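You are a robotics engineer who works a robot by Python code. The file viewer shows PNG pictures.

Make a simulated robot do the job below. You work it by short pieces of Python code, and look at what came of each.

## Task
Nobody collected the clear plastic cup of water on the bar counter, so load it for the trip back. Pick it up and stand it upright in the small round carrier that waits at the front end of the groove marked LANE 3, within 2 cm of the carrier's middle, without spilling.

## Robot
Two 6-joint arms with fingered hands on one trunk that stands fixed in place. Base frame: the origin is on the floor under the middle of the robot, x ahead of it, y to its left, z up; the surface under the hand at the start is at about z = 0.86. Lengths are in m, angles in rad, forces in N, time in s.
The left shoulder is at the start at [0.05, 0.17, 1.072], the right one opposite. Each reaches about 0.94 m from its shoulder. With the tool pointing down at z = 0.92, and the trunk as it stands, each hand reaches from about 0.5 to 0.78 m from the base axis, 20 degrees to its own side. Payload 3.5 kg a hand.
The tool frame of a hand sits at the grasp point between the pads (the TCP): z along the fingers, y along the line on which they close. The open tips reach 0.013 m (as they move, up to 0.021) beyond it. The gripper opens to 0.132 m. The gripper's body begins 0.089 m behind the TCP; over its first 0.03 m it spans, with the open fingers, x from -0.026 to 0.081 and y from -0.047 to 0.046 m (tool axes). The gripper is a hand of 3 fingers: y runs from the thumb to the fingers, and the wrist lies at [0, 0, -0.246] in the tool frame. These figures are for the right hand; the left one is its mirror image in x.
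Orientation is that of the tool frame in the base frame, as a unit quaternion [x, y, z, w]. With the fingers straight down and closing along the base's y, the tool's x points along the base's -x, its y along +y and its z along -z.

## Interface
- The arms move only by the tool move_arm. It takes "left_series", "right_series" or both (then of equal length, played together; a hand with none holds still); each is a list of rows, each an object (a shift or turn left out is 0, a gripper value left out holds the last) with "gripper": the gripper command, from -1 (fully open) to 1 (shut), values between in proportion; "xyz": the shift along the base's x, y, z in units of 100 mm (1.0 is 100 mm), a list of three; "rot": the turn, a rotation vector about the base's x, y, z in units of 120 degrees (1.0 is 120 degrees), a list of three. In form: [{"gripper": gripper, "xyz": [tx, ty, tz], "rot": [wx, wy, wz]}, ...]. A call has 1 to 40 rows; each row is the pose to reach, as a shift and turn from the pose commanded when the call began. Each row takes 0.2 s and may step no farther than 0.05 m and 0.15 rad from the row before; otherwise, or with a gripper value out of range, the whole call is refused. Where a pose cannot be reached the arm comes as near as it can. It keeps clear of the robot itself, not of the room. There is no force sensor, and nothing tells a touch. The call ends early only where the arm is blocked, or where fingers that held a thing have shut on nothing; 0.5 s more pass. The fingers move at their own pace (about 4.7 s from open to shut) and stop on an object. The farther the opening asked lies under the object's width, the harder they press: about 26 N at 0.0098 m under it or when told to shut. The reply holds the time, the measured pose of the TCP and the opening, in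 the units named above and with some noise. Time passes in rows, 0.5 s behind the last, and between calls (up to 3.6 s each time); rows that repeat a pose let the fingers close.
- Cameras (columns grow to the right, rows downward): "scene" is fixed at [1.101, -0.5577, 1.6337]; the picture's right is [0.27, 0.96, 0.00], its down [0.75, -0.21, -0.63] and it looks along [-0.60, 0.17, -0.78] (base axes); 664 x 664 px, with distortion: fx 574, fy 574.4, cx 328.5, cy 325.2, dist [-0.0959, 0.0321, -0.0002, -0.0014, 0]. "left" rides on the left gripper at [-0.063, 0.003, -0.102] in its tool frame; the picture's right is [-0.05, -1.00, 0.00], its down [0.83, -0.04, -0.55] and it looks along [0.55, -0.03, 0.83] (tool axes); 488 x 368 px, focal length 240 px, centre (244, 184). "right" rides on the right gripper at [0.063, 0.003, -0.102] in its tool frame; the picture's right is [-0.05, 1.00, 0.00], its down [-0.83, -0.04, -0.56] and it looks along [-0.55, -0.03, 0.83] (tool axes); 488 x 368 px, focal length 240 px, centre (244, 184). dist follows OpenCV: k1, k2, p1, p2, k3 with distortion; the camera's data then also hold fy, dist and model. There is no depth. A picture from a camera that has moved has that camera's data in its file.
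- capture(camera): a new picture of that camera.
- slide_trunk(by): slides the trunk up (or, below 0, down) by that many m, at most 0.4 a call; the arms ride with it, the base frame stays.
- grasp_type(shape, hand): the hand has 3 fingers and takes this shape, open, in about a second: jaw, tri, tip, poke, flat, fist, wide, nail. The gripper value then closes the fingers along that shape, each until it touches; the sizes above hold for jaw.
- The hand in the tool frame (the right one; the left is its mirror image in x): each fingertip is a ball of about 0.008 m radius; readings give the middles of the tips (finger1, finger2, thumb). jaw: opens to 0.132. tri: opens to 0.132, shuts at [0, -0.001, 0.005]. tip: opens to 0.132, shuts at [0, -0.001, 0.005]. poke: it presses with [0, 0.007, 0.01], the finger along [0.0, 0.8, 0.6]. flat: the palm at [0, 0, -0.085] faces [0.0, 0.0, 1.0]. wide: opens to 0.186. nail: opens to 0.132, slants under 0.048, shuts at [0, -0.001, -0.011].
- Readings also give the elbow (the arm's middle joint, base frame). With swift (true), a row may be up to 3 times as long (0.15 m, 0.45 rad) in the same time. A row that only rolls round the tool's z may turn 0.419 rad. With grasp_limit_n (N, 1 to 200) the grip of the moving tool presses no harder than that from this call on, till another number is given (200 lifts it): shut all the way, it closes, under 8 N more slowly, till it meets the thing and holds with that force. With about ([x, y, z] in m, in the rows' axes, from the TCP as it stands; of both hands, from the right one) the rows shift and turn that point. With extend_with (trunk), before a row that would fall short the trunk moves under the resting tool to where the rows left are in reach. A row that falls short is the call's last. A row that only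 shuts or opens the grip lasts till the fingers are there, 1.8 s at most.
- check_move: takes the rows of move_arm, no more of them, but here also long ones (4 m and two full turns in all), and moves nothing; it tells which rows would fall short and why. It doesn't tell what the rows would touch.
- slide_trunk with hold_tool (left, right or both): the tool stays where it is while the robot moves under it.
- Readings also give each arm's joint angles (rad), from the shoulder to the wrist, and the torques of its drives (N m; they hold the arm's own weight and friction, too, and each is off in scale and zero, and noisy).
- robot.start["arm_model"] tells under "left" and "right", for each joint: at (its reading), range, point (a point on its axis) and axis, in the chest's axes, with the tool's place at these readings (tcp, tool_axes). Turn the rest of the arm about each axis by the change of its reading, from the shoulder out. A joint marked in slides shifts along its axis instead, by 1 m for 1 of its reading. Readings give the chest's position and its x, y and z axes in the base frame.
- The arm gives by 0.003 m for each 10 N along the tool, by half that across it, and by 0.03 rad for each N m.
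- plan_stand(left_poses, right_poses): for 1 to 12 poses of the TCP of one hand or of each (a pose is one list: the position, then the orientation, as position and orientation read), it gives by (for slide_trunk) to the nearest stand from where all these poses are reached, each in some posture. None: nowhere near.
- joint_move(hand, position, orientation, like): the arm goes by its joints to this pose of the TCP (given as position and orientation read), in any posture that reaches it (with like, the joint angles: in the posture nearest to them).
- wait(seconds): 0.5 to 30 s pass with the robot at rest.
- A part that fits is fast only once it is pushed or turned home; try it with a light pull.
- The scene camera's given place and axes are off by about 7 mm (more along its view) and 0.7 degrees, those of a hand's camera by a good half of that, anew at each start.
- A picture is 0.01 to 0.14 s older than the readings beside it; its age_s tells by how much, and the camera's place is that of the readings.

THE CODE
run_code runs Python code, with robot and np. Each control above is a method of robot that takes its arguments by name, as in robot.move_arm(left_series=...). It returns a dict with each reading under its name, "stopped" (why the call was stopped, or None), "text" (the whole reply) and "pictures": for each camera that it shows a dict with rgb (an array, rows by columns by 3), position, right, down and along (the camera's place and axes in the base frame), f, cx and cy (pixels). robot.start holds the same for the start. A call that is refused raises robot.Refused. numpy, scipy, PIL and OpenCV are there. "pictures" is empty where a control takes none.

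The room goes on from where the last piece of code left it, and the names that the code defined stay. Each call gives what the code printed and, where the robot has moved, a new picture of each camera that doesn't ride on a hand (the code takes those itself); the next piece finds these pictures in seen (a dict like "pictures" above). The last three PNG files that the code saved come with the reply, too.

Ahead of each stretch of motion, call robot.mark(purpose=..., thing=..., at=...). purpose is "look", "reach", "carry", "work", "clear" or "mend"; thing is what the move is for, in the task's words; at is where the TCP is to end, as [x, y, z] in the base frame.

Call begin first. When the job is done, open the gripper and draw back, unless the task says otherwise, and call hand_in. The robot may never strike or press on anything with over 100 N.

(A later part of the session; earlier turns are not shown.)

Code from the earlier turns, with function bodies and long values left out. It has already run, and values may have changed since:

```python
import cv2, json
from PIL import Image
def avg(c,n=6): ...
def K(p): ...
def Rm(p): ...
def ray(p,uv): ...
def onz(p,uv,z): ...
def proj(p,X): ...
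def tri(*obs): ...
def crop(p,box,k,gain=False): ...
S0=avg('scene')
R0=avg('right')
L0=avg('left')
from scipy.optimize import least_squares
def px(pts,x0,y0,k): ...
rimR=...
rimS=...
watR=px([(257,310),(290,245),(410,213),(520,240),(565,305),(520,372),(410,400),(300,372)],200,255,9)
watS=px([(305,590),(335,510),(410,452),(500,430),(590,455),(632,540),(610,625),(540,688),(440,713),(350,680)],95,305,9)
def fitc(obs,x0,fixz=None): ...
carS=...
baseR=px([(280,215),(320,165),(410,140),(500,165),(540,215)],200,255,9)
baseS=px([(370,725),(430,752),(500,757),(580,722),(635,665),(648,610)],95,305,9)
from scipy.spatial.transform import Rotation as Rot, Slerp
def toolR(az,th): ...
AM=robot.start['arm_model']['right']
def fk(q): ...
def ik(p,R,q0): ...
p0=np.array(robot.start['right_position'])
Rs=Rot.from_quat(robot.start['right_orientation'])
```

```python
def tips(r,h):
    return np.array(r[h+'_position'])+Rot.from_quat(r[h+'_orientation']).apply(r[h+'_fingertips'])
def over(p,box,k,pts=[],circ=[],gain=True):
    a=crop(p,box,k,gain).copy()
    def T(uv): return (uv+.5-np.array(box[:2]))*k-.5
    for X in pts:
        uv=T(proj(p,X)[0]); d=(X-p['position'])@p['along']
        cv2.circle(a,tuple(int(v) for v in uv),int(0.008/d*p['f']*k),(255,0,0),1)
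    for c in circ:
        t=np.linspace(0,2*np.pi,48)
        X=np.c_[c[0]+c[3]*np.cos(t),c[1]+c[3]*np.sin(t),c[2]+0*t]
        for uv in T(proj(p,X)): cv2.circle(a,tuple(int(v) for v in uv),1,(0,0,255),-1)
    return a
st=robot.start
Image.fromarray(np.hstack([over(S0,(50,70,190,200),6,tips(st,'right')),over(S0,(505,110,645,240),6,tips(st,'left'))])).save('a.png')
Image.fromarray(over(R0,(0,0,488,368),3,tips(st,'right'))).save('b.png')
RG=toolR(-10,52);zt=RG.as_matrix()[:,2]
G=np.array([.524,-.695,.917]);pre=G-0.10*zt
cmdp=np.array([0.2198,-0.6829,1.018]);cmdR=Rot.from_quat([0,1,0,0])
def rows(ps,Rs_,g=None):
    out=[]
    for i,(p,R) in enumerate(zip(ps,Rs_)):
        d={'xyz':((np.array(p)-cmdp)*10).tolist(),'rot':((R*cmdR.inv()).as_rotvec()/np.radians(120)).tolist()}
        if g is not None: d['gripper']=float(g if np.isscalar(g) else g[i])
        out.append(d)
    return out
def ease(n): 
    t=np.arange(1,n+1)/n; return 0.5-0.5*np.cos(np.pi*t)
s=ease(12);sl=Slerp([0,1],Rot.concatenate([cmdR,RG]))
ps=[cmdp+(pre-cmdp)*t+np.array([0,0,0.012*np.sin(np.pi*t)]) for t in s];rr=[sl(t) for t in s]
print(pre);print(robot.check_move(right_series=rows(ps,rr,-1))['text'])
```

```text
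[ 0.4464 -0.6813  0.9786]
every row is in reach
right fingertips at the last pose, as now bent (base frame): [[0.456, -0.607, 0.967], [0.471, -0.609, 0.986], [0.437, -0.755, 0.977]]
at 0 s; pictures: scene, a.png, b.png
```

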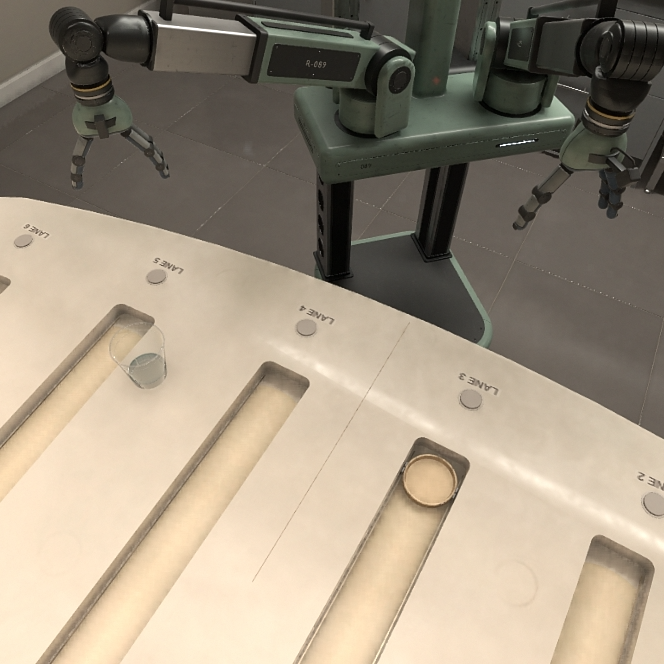

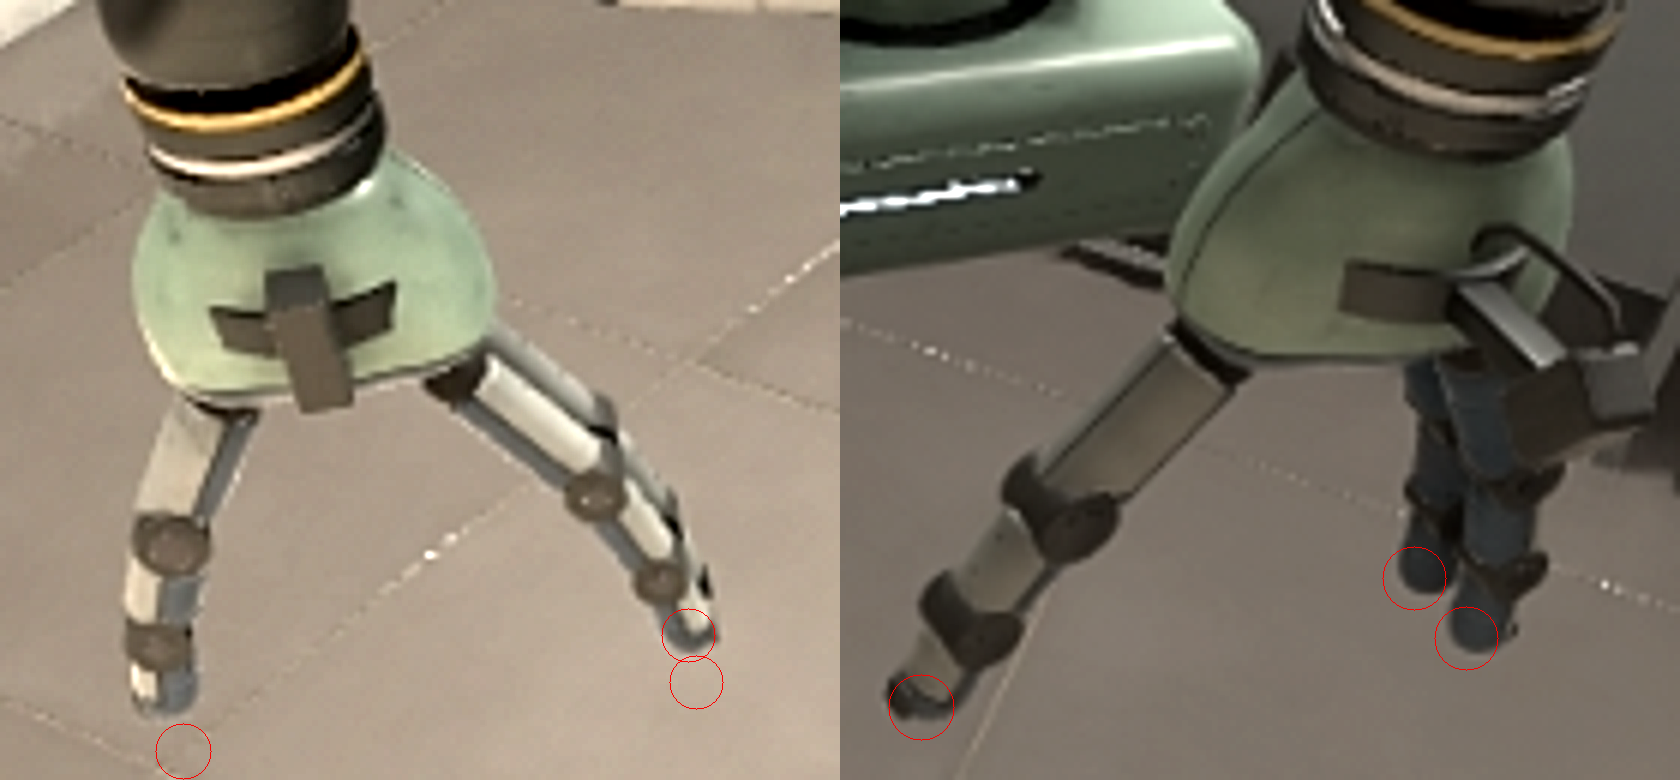

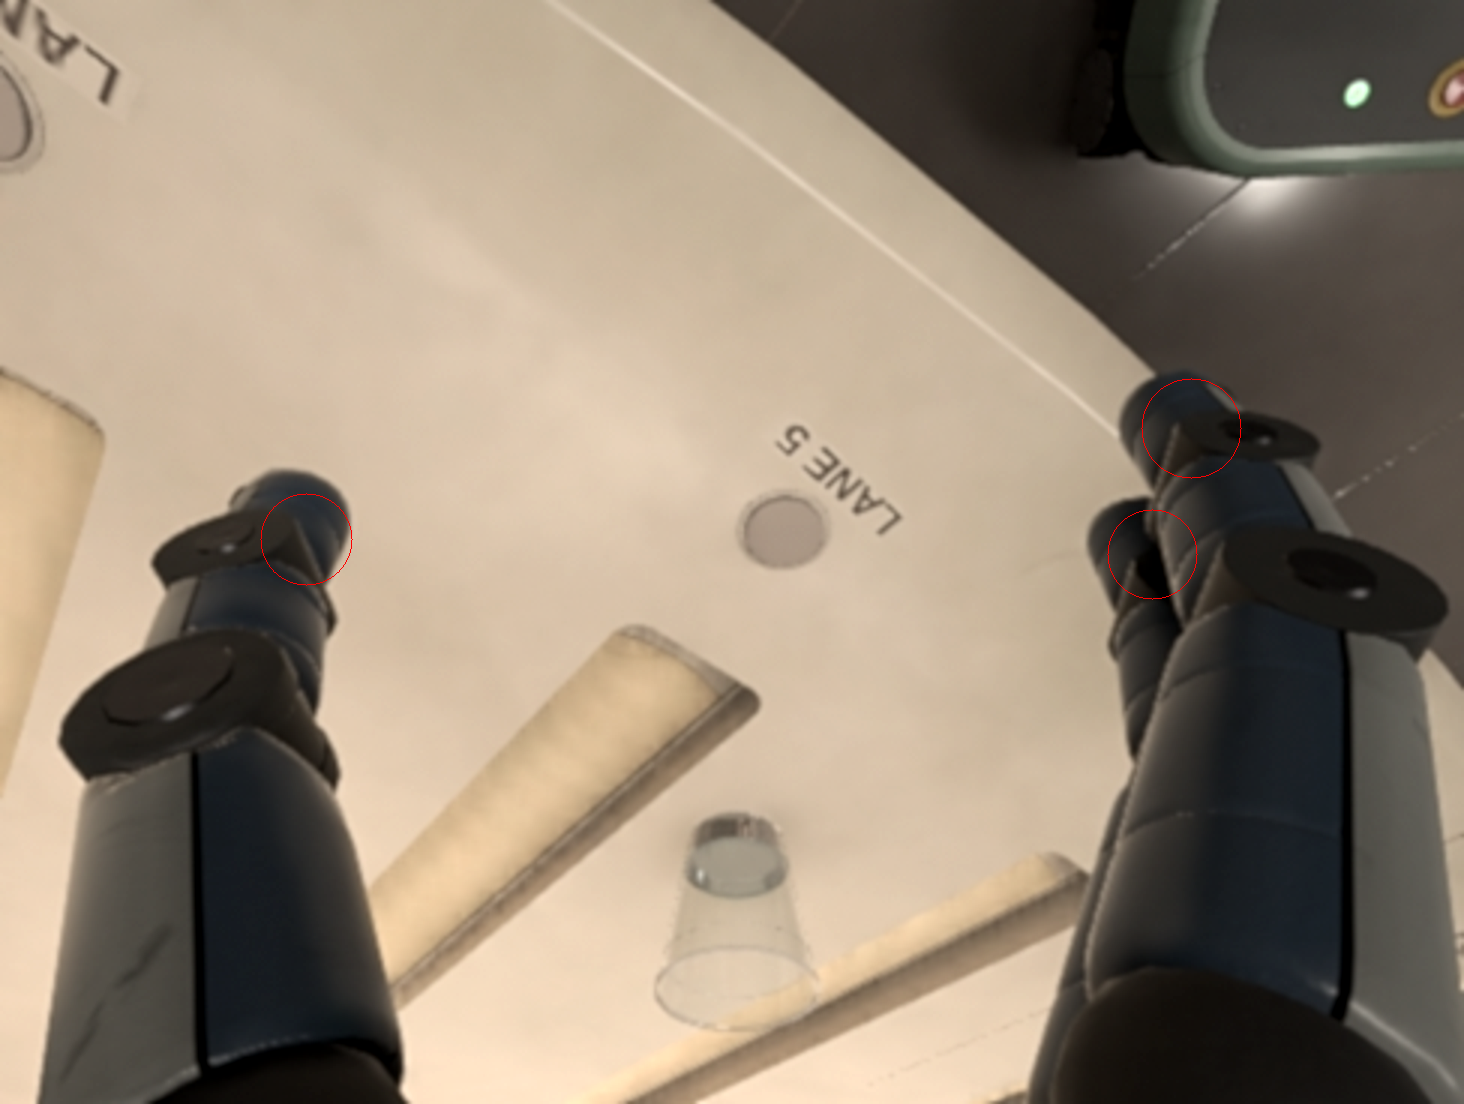

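```python
def snap(c,n=6):
    ims=[];ps=[];rs=[]
    for i in range(n):
        r=robot.capture(camera=c);p=r['pictures'][c]; ims.append(p['rgb'].astype(float));ps.append(p);rs.append(r)
    p=dict(p); p['rgb']=np.clip(np.mean(ims,0),0,255).astype(np.uint8);p['cam']=c
    for k in ['position','right','down','along']: p[k]=np.mean([q[k] for q in ps],0)
    if 'right_position' in r:
        for h in ['left','right']:
            p[h+'_tips']=np.mean([tips(q,h) for q in rs],0)
        p['tcp']=np.mean([q['right_position'] for q in rs],0)
    return p
S0=snap('scene');R0=snap('right');L0=snap('left')
print({k:v for k,v in R0.items() if k!='rgb'})
def adj(p,d):
    q=dict(p);M=Rm(p);q['position']=p['position']+M@d[:3];M=M@Rot.from_rotvec(d[3:]).as_matrix()
    q['right'],q['down'],q['along']=M.T;return q
rt=S0.get('right_tips',tips(st,'right'));lt=S0.get('left_tips',tips(st,'left'))
known=[] # (pic, X, uv, sigma)
known+=[(S0,rt[2],px([(166,688)],50,70,6)[0],.8),(S0,rt[1],px([(689,625)],50,70,6)[0],.8)]
known+=[(S0,lt[2],px([(922-840,688)],505,110,6)[0],.8),(S0,lt[1],px([(1427-840,563)],505,110,6)[0],.8),(S0,lt[0],px([(1480-840,621)],505,110,6)[0],.8)]
tipR=px([(1174,422),(1136,543),(297,517)],0,0,3)
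known+=[(R0,rt[i],tipR[i],1.5) for i in range(3)]
marks={'b5':[(S0,px([(782,431)],0,190,5)[0]),(R0,px([(784,531)],0,0,3)[0])],
 't5':[(S0,px([(783,352)],0,190,5)[0]),(R0,px([(793,439)],0,0,3)[0])],
 'L5':[(S0,px([(917,398)],0,190,5)[0]),(R0,px([(900,517)],0,0,3)[0])],
 'L6':[(S0,px([(246,226)],0,190,5)[0]),(R0,px([(118,69)],0,0,3)[0])],
 'scr':[(S0,(408,323)),(L0,(773/2,236/2))]}
flat={'t5','L5','L6','scr'}
circs={'rim':([(R0,rimR),(S0,rimS)],[.524,-.695,.9485,.041]),'wat':([(R0,watR),(S0,watS)],[.524,-.695,.884,.03])}
CAM=['scene','right','left']
def bundle():
    mk=list(marks);ck=list(circs)
    x0=np.r_[np.zeros(18),0.862,np.concatenate([tri(*marks[k])[0] for k in mk]),np.concatenate([circs[k][1] for k in ck])]
    def res(x):
        D={c:x[6*i:6*i+6] for i,c in enumerate(CAM)};cache={}
        def A(p):
            if id(p) not in cache: cache[id(p)]=adj(p,D[p['cam']])
            return cache[id(p)]
        r=list(D['scene']/np.array([.005,.005,.009,.009,.009,.009]))
        for c in ['right','left']: r+=list(D[c]/np.array([.003,.003,.004,.005,.005,.005]))
        for p,X,uv,sg in known: r+=list((proj(A(p),X)[0]-uv)/sg)
        for i,k in enumerate(mk):
            X=x[19+3*i:22+3*i]
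            for p,uv in marks[k]: r+=list((proj(A(p),X)[0]-uv)/.7)
            if k in flat: r.append((X[2]-x[18])/.0005)
        o=19+3*len(mk)
        for i,k in enumerate(ck):
            c=x[o+4*i:o+4*i+4];t=np.linspace(0,2*np.pi,181)
            X=np.c_[c[0]+c[3]*np.cos(t),c[1]+c[3]*np.sin(t),c[2]+0*t]
            for p,pts in circs[k][0]:
                U=proj(A(p),X);a=U[:-1];e=U[1:]-a
                for uv in pts:
                    w=np.array(uv)-a;tt=np.clip((w*e).sum(1)/(e*e).sum(1),0,1);dd=np.linalg.norm(w-e*tt[:,None],axis=1);j=dd.argmin()
                    r.append(dd[j]*np.sign(e[j,0]*w[j,1]-e[j,1]*w[j,0])/1.2)
        return np.array(r)
    s=least_squares(res,x0,x_scale=.005,loss='soft_l1',f_scale=2);x=s.x
    sd=np.sqrt(np.diag(np.linalg.pinv(s.jac.T@s.jac)))
    D={c:x[6*i:6*i+6] for i,c in enumerate(CAM)}
    print(D,'\ntop',x[18],sd[18],'rms',np.sqrt(np.mean(s.fun**2)),'max',abs(s.fun).max(),abs(s.fun).argmax())
    out={'top':x[18]}
    for i,k in enumerate(mk): out[k]=x[19+3*i:22+3*i];print(k,out[k])
    o=19+3*len(mk)
    for i,k in enumerate(ck): out[k]=x[o+4*i:o+4*i+4];print(k,out[k],sd[o+4*i:o+4*i+4])
    return D,out
D,B=bundle()
def C(p): return adj(p,D[p['cam']])
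for z in [.85,.86,.87]: print(z,fitc([(C(S0),carS)],[.81,-.32,z,.04],z))
```

```text
{'position': array([ 0.1563, -0.6797,  1.1192]), 'right': array([0.0521, 0.9986, 0.0024]), 'down': array([ 0.8294, -0.0446,  0.5568]), 'along': array([ 0.5561, -0.0271, -0.8307]), 'f': 240.2, 'cx': 244.0, 'cy': 184.0, 'age_s': 0.054, 'cam': 'right'}
{'scene': array([ 0.0011, -0.0007,  0.0063, -0.0109,  0.0024, -0.0142]), 'right': array([ 0.0016,  0.0028, -0.001 ,  0.0025,  0.0048, -0.0099]), 'left': array([ 0.0022, -0.0022, -0.0035,  0.0025,  0.0031, -0.0006])} 
top 0.8596763483875048 0.0013547780926984857 rms 0.460968162277559 max 1.982963085060069 11
b5 [ 0.3214 -0.663   0.8611]
t5 [ 0.2794 -0.6593  0.8597]
L5 [ 0.317  -0.6136  0.8597]
L6 [ 0.1497 -0.8633  0.8596]
scr [ 0.5424 -0.2528  0.8596]
rim [ 0.5375 -0.6912  0.9443  0.0409] [0.0015 0.0011 0.0015 0.0004]
wat [ 0.5363 -0.6914  0.8786  0.0295] [0.0015 0.0013 0.0017 0.0006]
0.85 (array([ 0.815 , -0.3178,  0.9166,  0.0394]), np.float64(0.00038972261228876305))
0.86 (array([ 0.8186, -0.3208,  0.8513,  0.0389]), np.float64(0.0003847211968161027))
0.87 (array([ 0.8222, -0.3239,  0.851 ,  0.0384]), np.float64(0.00037971978134799297))
at 0 s; pictures: none, as the robot has not moved
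```

```python
RG=toolR(-10,55);zt=RG.as_matrix()[:,2]
cup=np.array([.537,-.6912,.860])
G=cup+[0,0,.047]-0.012*zt;pre=G-0.085*zt
def go(ps,rr=None,g=None,**kw):
    global cmdp,cmdR,last
    if rr is None: rr=[cmdR]*len(ps)
    last=robot.move_arm(right_series=rows(ps,rr,g),**kw)
    cmdp=np.array(ps[-1]);cmdR=rr[-1]
    print('stopped',last['stopped'],'cmd',cmdp)
    for k in last:
        if k.startswith('right_') or k in('time_s','chest position'): print(k,last[k])
    return last
s=ease(13);sl=Slerp([0,1],Rot.concatenate([cmdR,RG]))
ps=[cmdp+(pre-cmdp)*t+np.array([0,0,0.012*np.sin(np.pi*t)]) for t in s];rr=[sl(t) for t in s]
robot.mark(purpose='reach',thing='clear plastic cup of water',at=G.tolist())
go(ps,rr,-1+0.35*s)
S1=snap('scene');R1=snap('right');r1=last
Image.fromarray(over(C(R1),(0,0,488,368),3,tips(last,'right'),[B['rim'],B['wat']])).save('a.png')
Image.fromarray(over(C(S1),(20,200,240,420),5,tips(last,'right'),[B['rim'],B['wat']])).save('b.png')
```

```text
stopped None cmd [ 0.4587 -0.6774  0.9626]
time_s 3.9
right_position [0.4596, -0.6776, 0.9641]
right_orientation [0.078, 0.884, -0.041, 0.46]
right_finger_gap 0.1097
right_shape jaw
right_fingertips [[0.0125, 0.0623, 0.0055], [-0.0116, 0.0636, 0.0054], [-0.0002, -0.0634, 0.0042]]
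right_joint angles [1.15, 1.635, 0.0, 0.098, 0.846, -1.136, -2.717]
right_joint torques [-1.09, 13.19, 0.28, 1.41, 0.66, 0.32, 0.08]
right_elbow [0.2207, -0.5485, 1.0982]
chest position [-0.0013, 0.0003, 1.071]
at 4 s; pictures: scene, a.png, b.png
```

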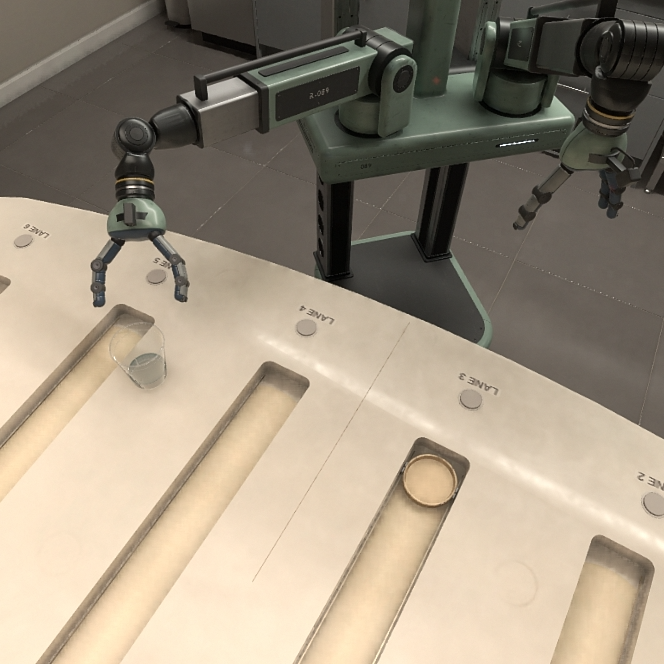

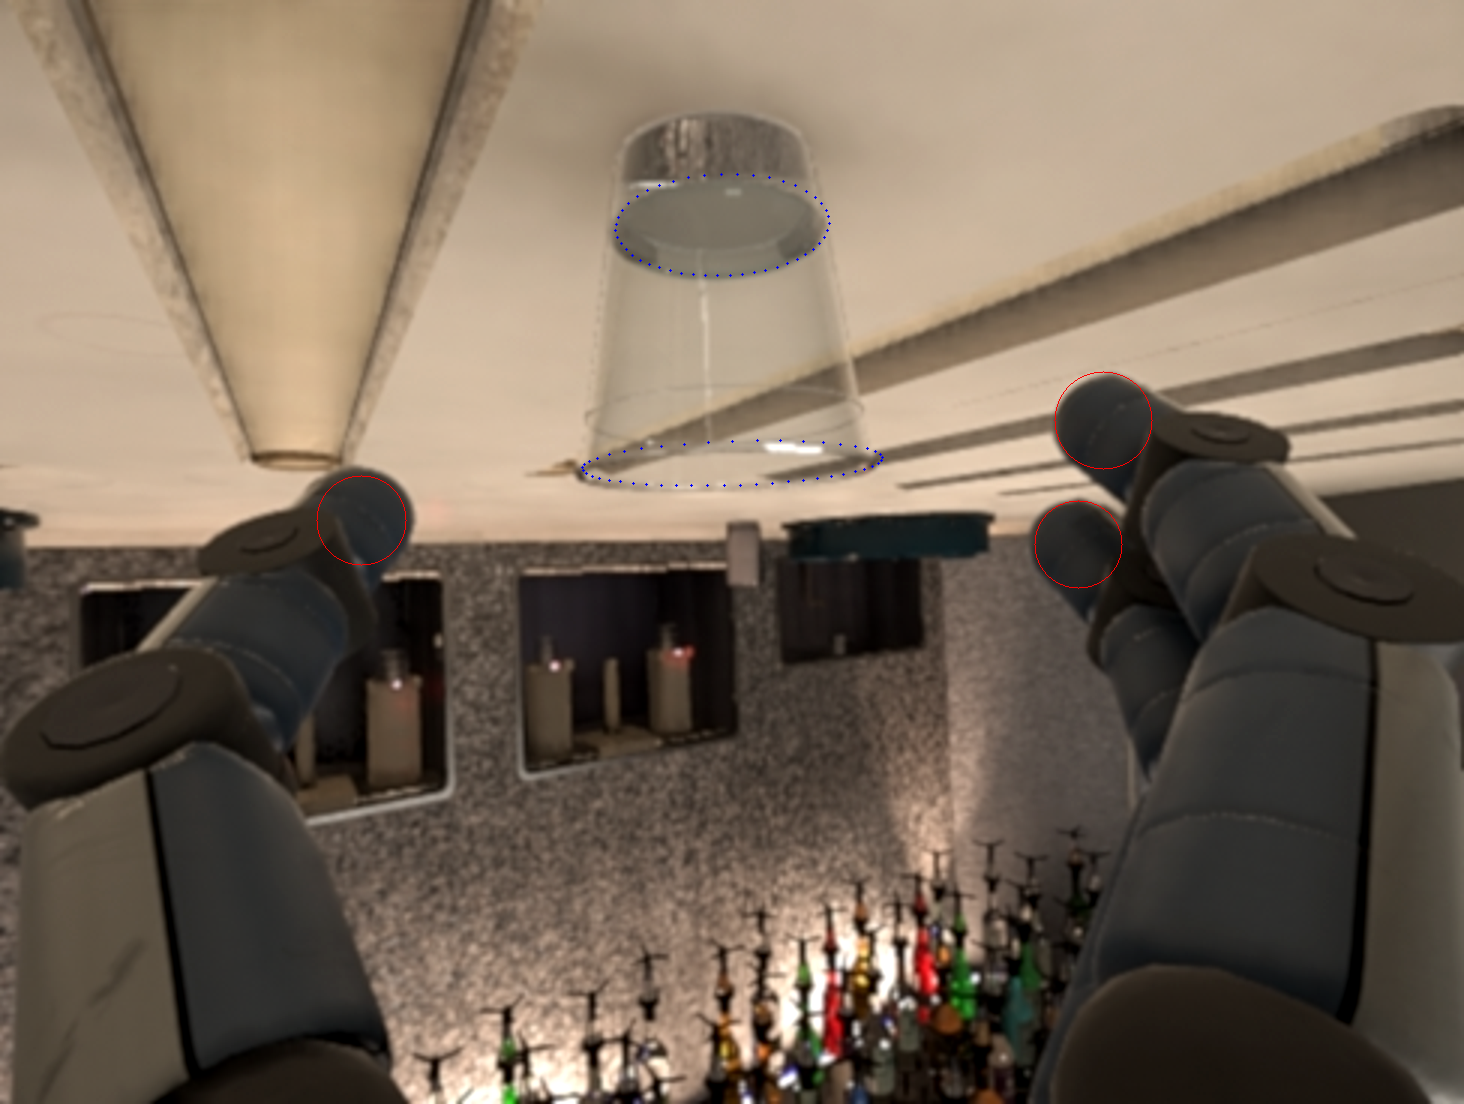

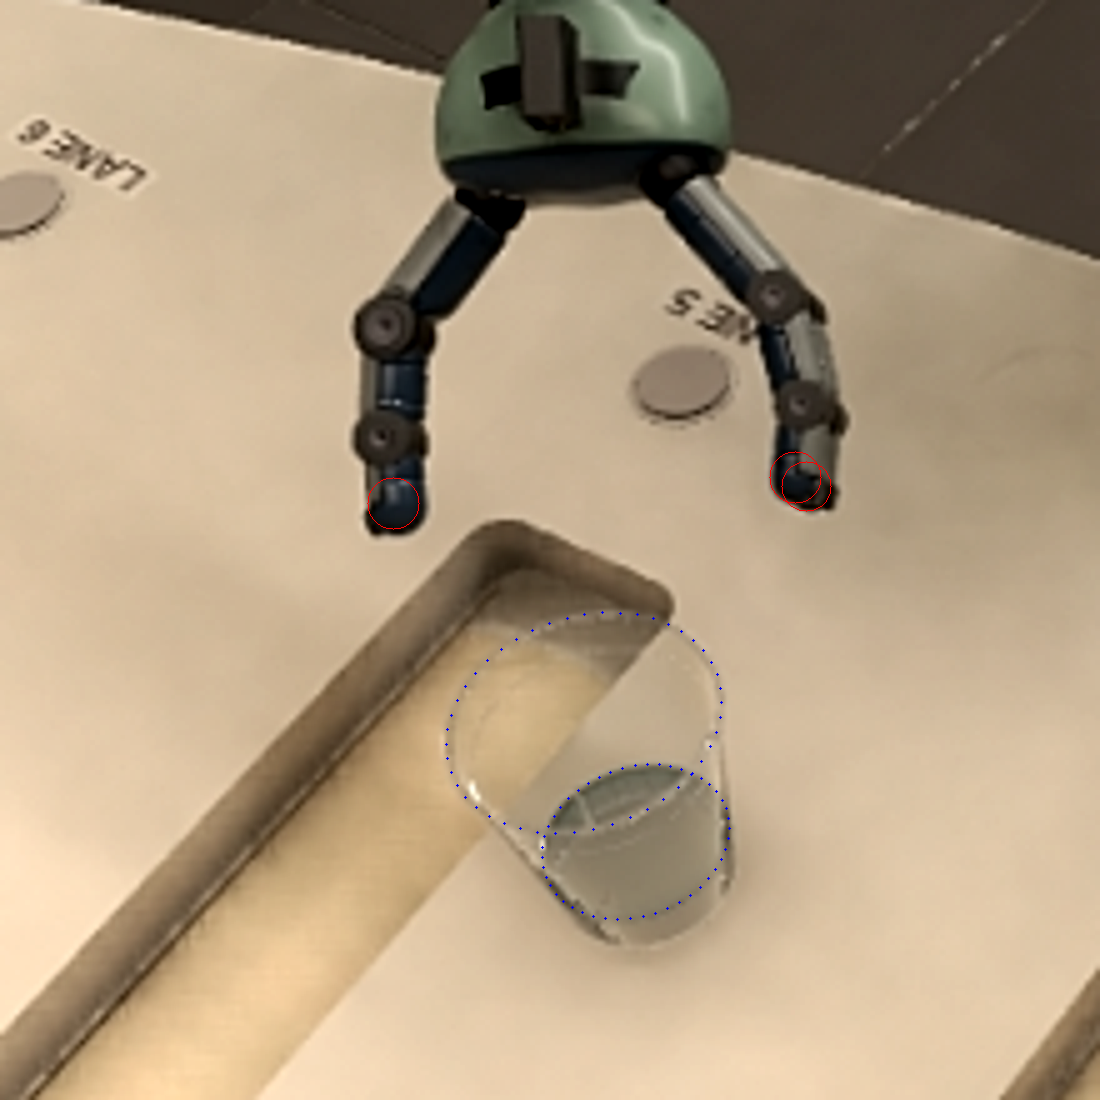

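```python
cup=np.array([.5365,-.6914,.860])
G=cup+[0,0,.050]-0.0045*zt
s=ease(7)
go([cmdp+(G-cmdp)*t for t in s],None,-0.65+0.2*s**2)
S2=snap('scene');R2=snap('right');r2=last
Image.fromarray(over(C(R2),(0,0,488,368),3,tips(last,'right'),[B['rim'],B['wat'],[*cup,.0275]])).save('a.png')
Image.fromarray(over(C(S2),(20,200,240,420),5,tips(last,'right'),[B['rim'],B['wat']])).save('b.png')
print(tips(last,'right'))
```

```text
stopped None cmd [ 0.5329 -0.6908  0.9126]
time_s 5.7
right_position [0.5341, -0.6904, 0.9137]
right_orientation [0.078, 0.884, -0.041, 0.46]
right_finger_gap 0.0924
right_shape jaw
right_fingertips [[0.0116, 0.0553, 0.0055], [-0.0122, 0.0554, 0.0052], [0.0006, -0.0561, 0.0044]]
right_joint angles [1.04, 1.541, 0.0, 0.143, 0.841, -0.991, -2.712]
right_joint torques [-0.92, 13.46, 0.48, -1.18, 0.69, 0.46, 0.01]
right_elbow [0.2838, -0.5683, 1.0607]
chest position [-0.0012, 0.0002, 1.071]
[[ 0.5417 -0.6356  0.901 ]
 [ 0.5549 -0.6378  0.9207]
 [ 0.5275 -0.7462  0.9107]]
at 6 s; pictures: scene, a.png, b.png
```

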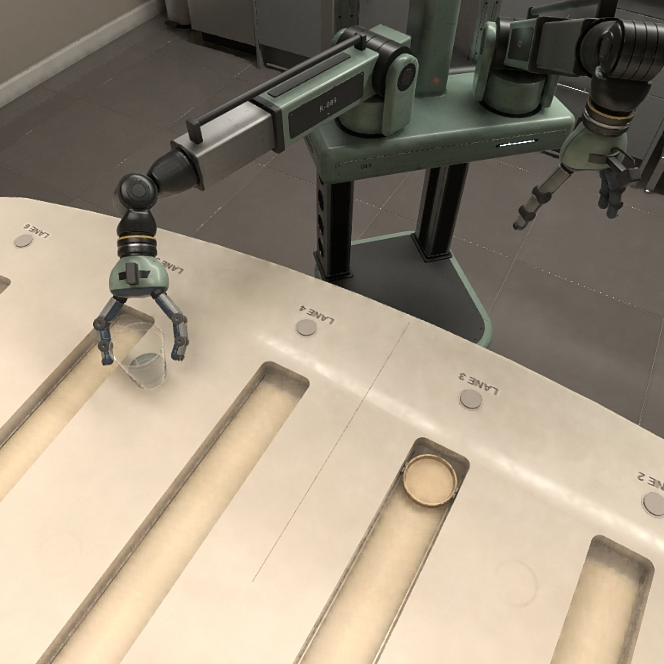

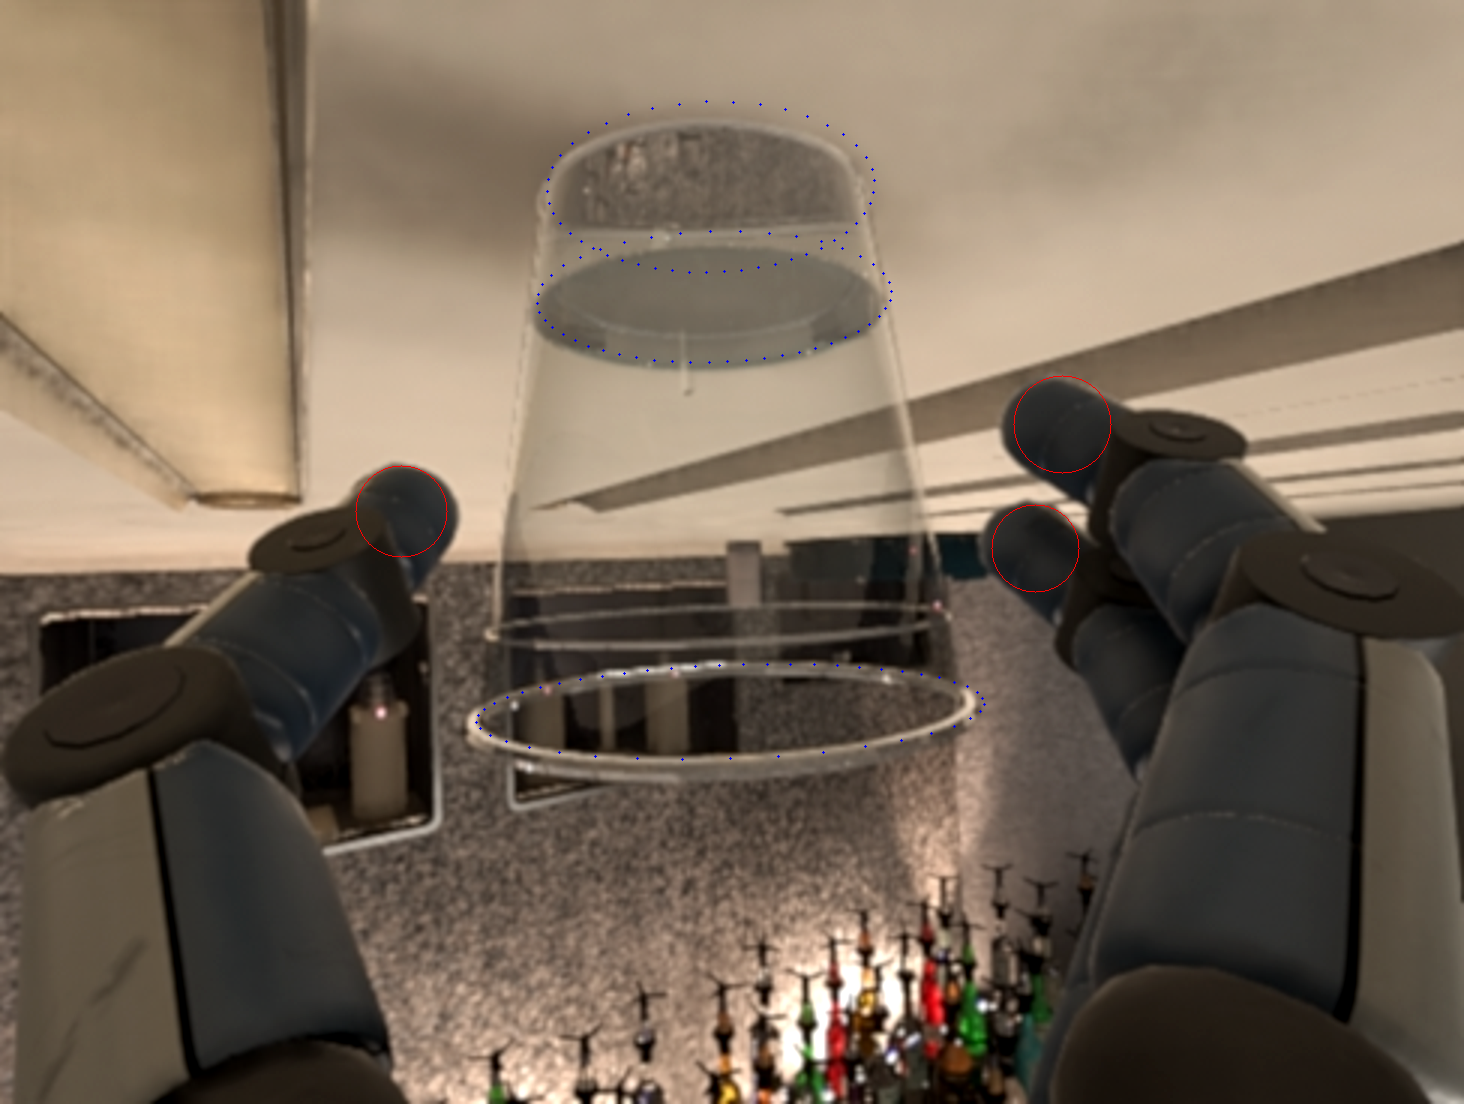

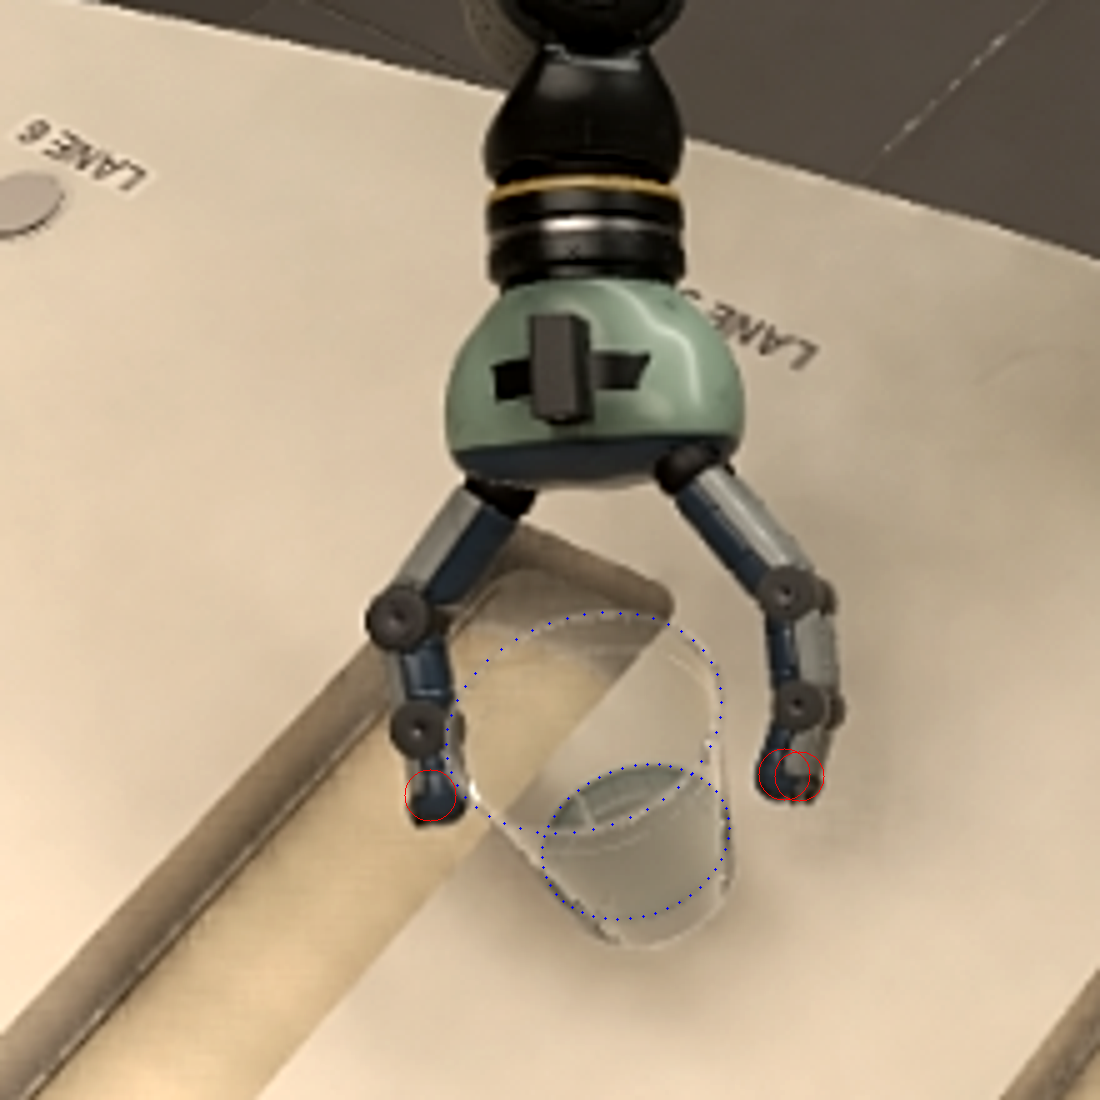

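```python
go([cmdp],None,1,grasp_limit_n=4)
S3=snap('scene');R3=snap('right');r3=last
Image.fromarray(over(C(R3),(0,0,488,368),3,tips(last,'right'),[B['rim'],B['wat'],[*cup,.0275]])).save('a.png')
Image.fromarray(over(C(S3),(70,270,220,420),6,tips(last,'right'),[B['rim'],B['wat']])).save('b.png')
print(last['text'])
```

```text
stopped None cmd [ 0.5329 -0.6908  0.9126]
time_s 7.9
right_position [0.5346, -0.69, 0.9132]
right_orientation [0.079, 0.884, -0.04, 0.46]
right_finger_gap 0.0631
right_shape jaw
right_fingertips [[0.0127, 0.0368, 0.0054], [-0.0118, 0.0389, 0.005], [0.0005, -0.0427, 0.0034]]
right_joint angles [1.038, 1.541, 0.0, 0.143, 0.841, -0.99, -2.712]
right_joint torques [-0.72, 14.21, 0.39, -0.93, 0.72, 0.42, 0.01]
right_elbow [0.2849, -0.5679, 1.0584]
chest position [-0.0012, 0.0002, 1.071]
time_s: 7.9
left_position: [0.5739, -0.0459, 1.0879]
left_orientation: [0.0, 1.0, 0.001, 0.0]
left_finger_gap: 0.1318
left_shape: jaw
left_fingertips: [[-0.0119, 0.0738, 0.0046], [0.012, 0.0741, 0.0047], [0.0, -0.0754, 0.0042]]
left_joint angles: [-0.389, 2.004, 0.0, 0.204, -0.002, -2.004, 1.96]
left_joint torques: [-0.52, 14.0, -2.11, 10.41, -0.12, 0.15, -0.23]
left_elbow: [0.49, -0.0105, 1.2917]
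right_position: [0.5346, -0.69, 0.9132]
right_orientation: [0.079, 0.884, -0.04, 0.46]
right_finger_gap: 0.0631
right_shape: jaw
right_fingertips: [[0.0127, 0.0368, 0.0054], [-0.0118, 0.0389, 0.005], [0.0005, -0.0427, 0.0034]]
right_joint angles: [1.038, 1.541, 0.0, 0.143, 0.841, -0.99, -2.712]
right_joint torques: [-0.72, 14.21, 0.39, -0.93, 0.72, 0.42, 0.01]
right_elbow: [0.2849, -0.5679, 1.0584]
right joints allow a turn about the tool's z of: [5.585, -0.175]
trunk travel left (down, up): [-0.557, 0.153]
chest position: [-0.0012, 0.0002, 1.071]
chest axes: [[1.0, 0.0, 0.0], [0.0, 1.0, 0.0008], [0.0, -0.0008, 1.0]]
at 8 s; pictures: scene, a.png, b.png
```

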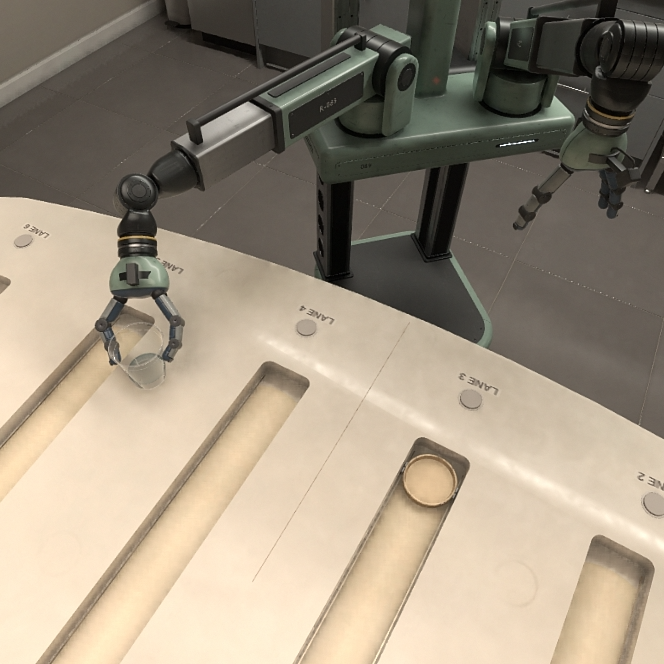

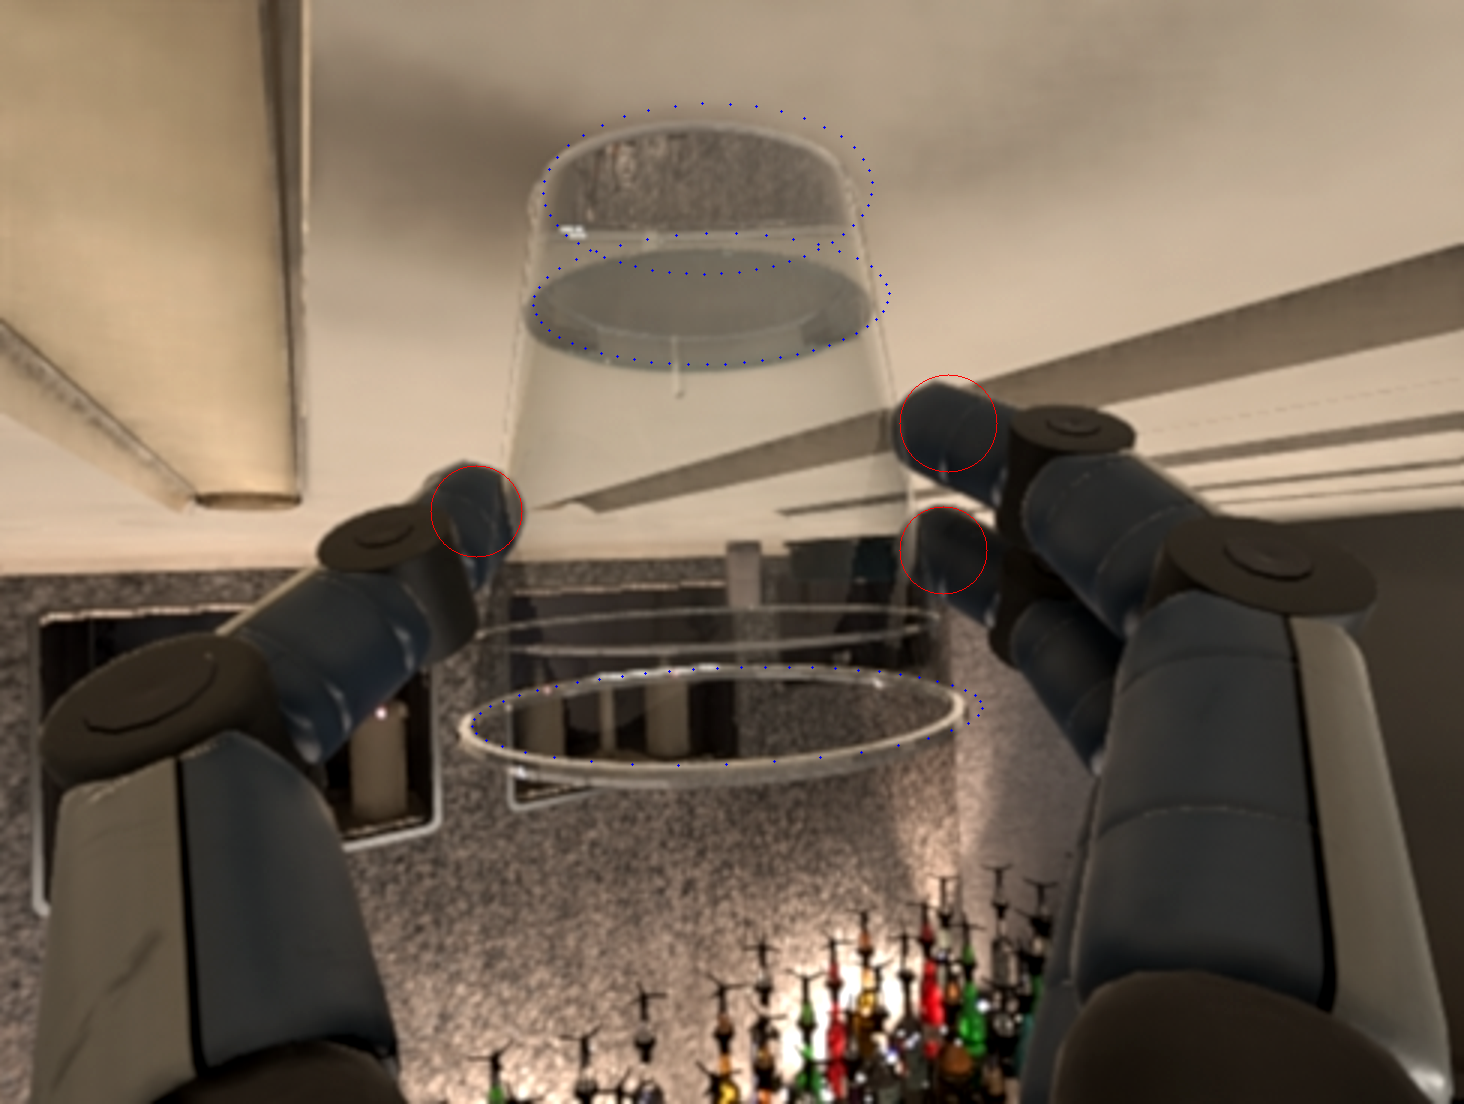

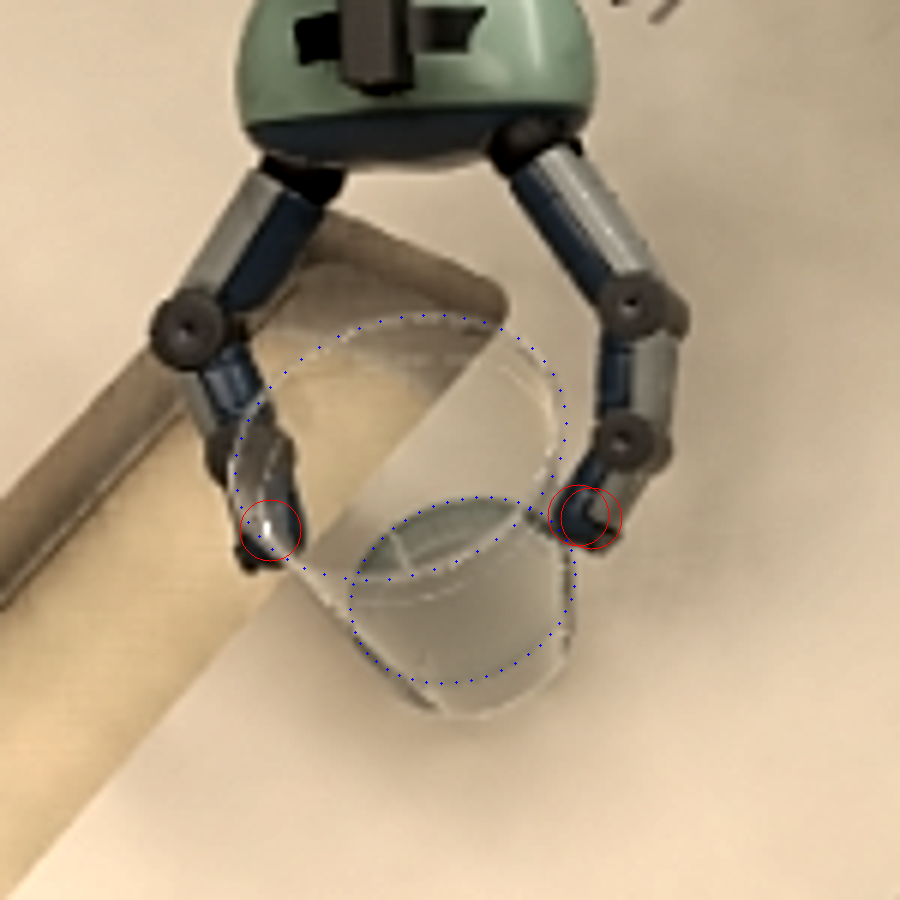

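```python
cupb=np.array([.5365,-.6935,.861])
off=cmdp-cupb
car=np.array([.8175,-.320,.855])
robot.mark(purpose='carry',thing='clear plastic cup of water to the carrier in LANE 3',at=(car+off).tolist())
go([cmdp+np.array([0.004*t*t,0.005*t*t,.03*t]) for t in ease(5)])
S4=snap('scene');R4=snap('right');r4=last
d=np.array(r4['right_position'])-np.array(r3['right_position'])
cc=[[*(cupb+d+[0,0,.0838]),.041],[*(cupb+d),.026]]
Image.fromarray(over(C(R4),(0,0,488,368),3,tips(last,'right'),cc)).save('a.png')
Image.fromarray(over(C(S4),(70,260,220,410),6,tips(last,'right'),cc)).save('b.png')
```

```text
stopped None cmd [ 0.5369 -0.6858  0.9426]
time_s 9.5
right_position [0.5387, -0.6845, 0.9432]
right_orientation [0.078, 0.884, -0.041, 0.46]
right_finger_gap 0.0631
right_shape jaw
right_fingertips [[0.0118, 0.0359, 0.0048], [-0.0122, 0.0383, 0.0057], [0.0005, -0.0427, 0.0034]]
right_joint angles [1.026, 1.595, 0.0, 0.14, 0.81, -1.018, -2.655]
right_joint torques [-0.91, 14.8, 0.24, 0.77, 0.74, 0.48, 0.07]
right_elbow [0.2872, -0.5631, 1.0857]
chest position [-0.0012, 0.0002, 1.071]
at 9 s; pictures: scene, a.png, b.png
```

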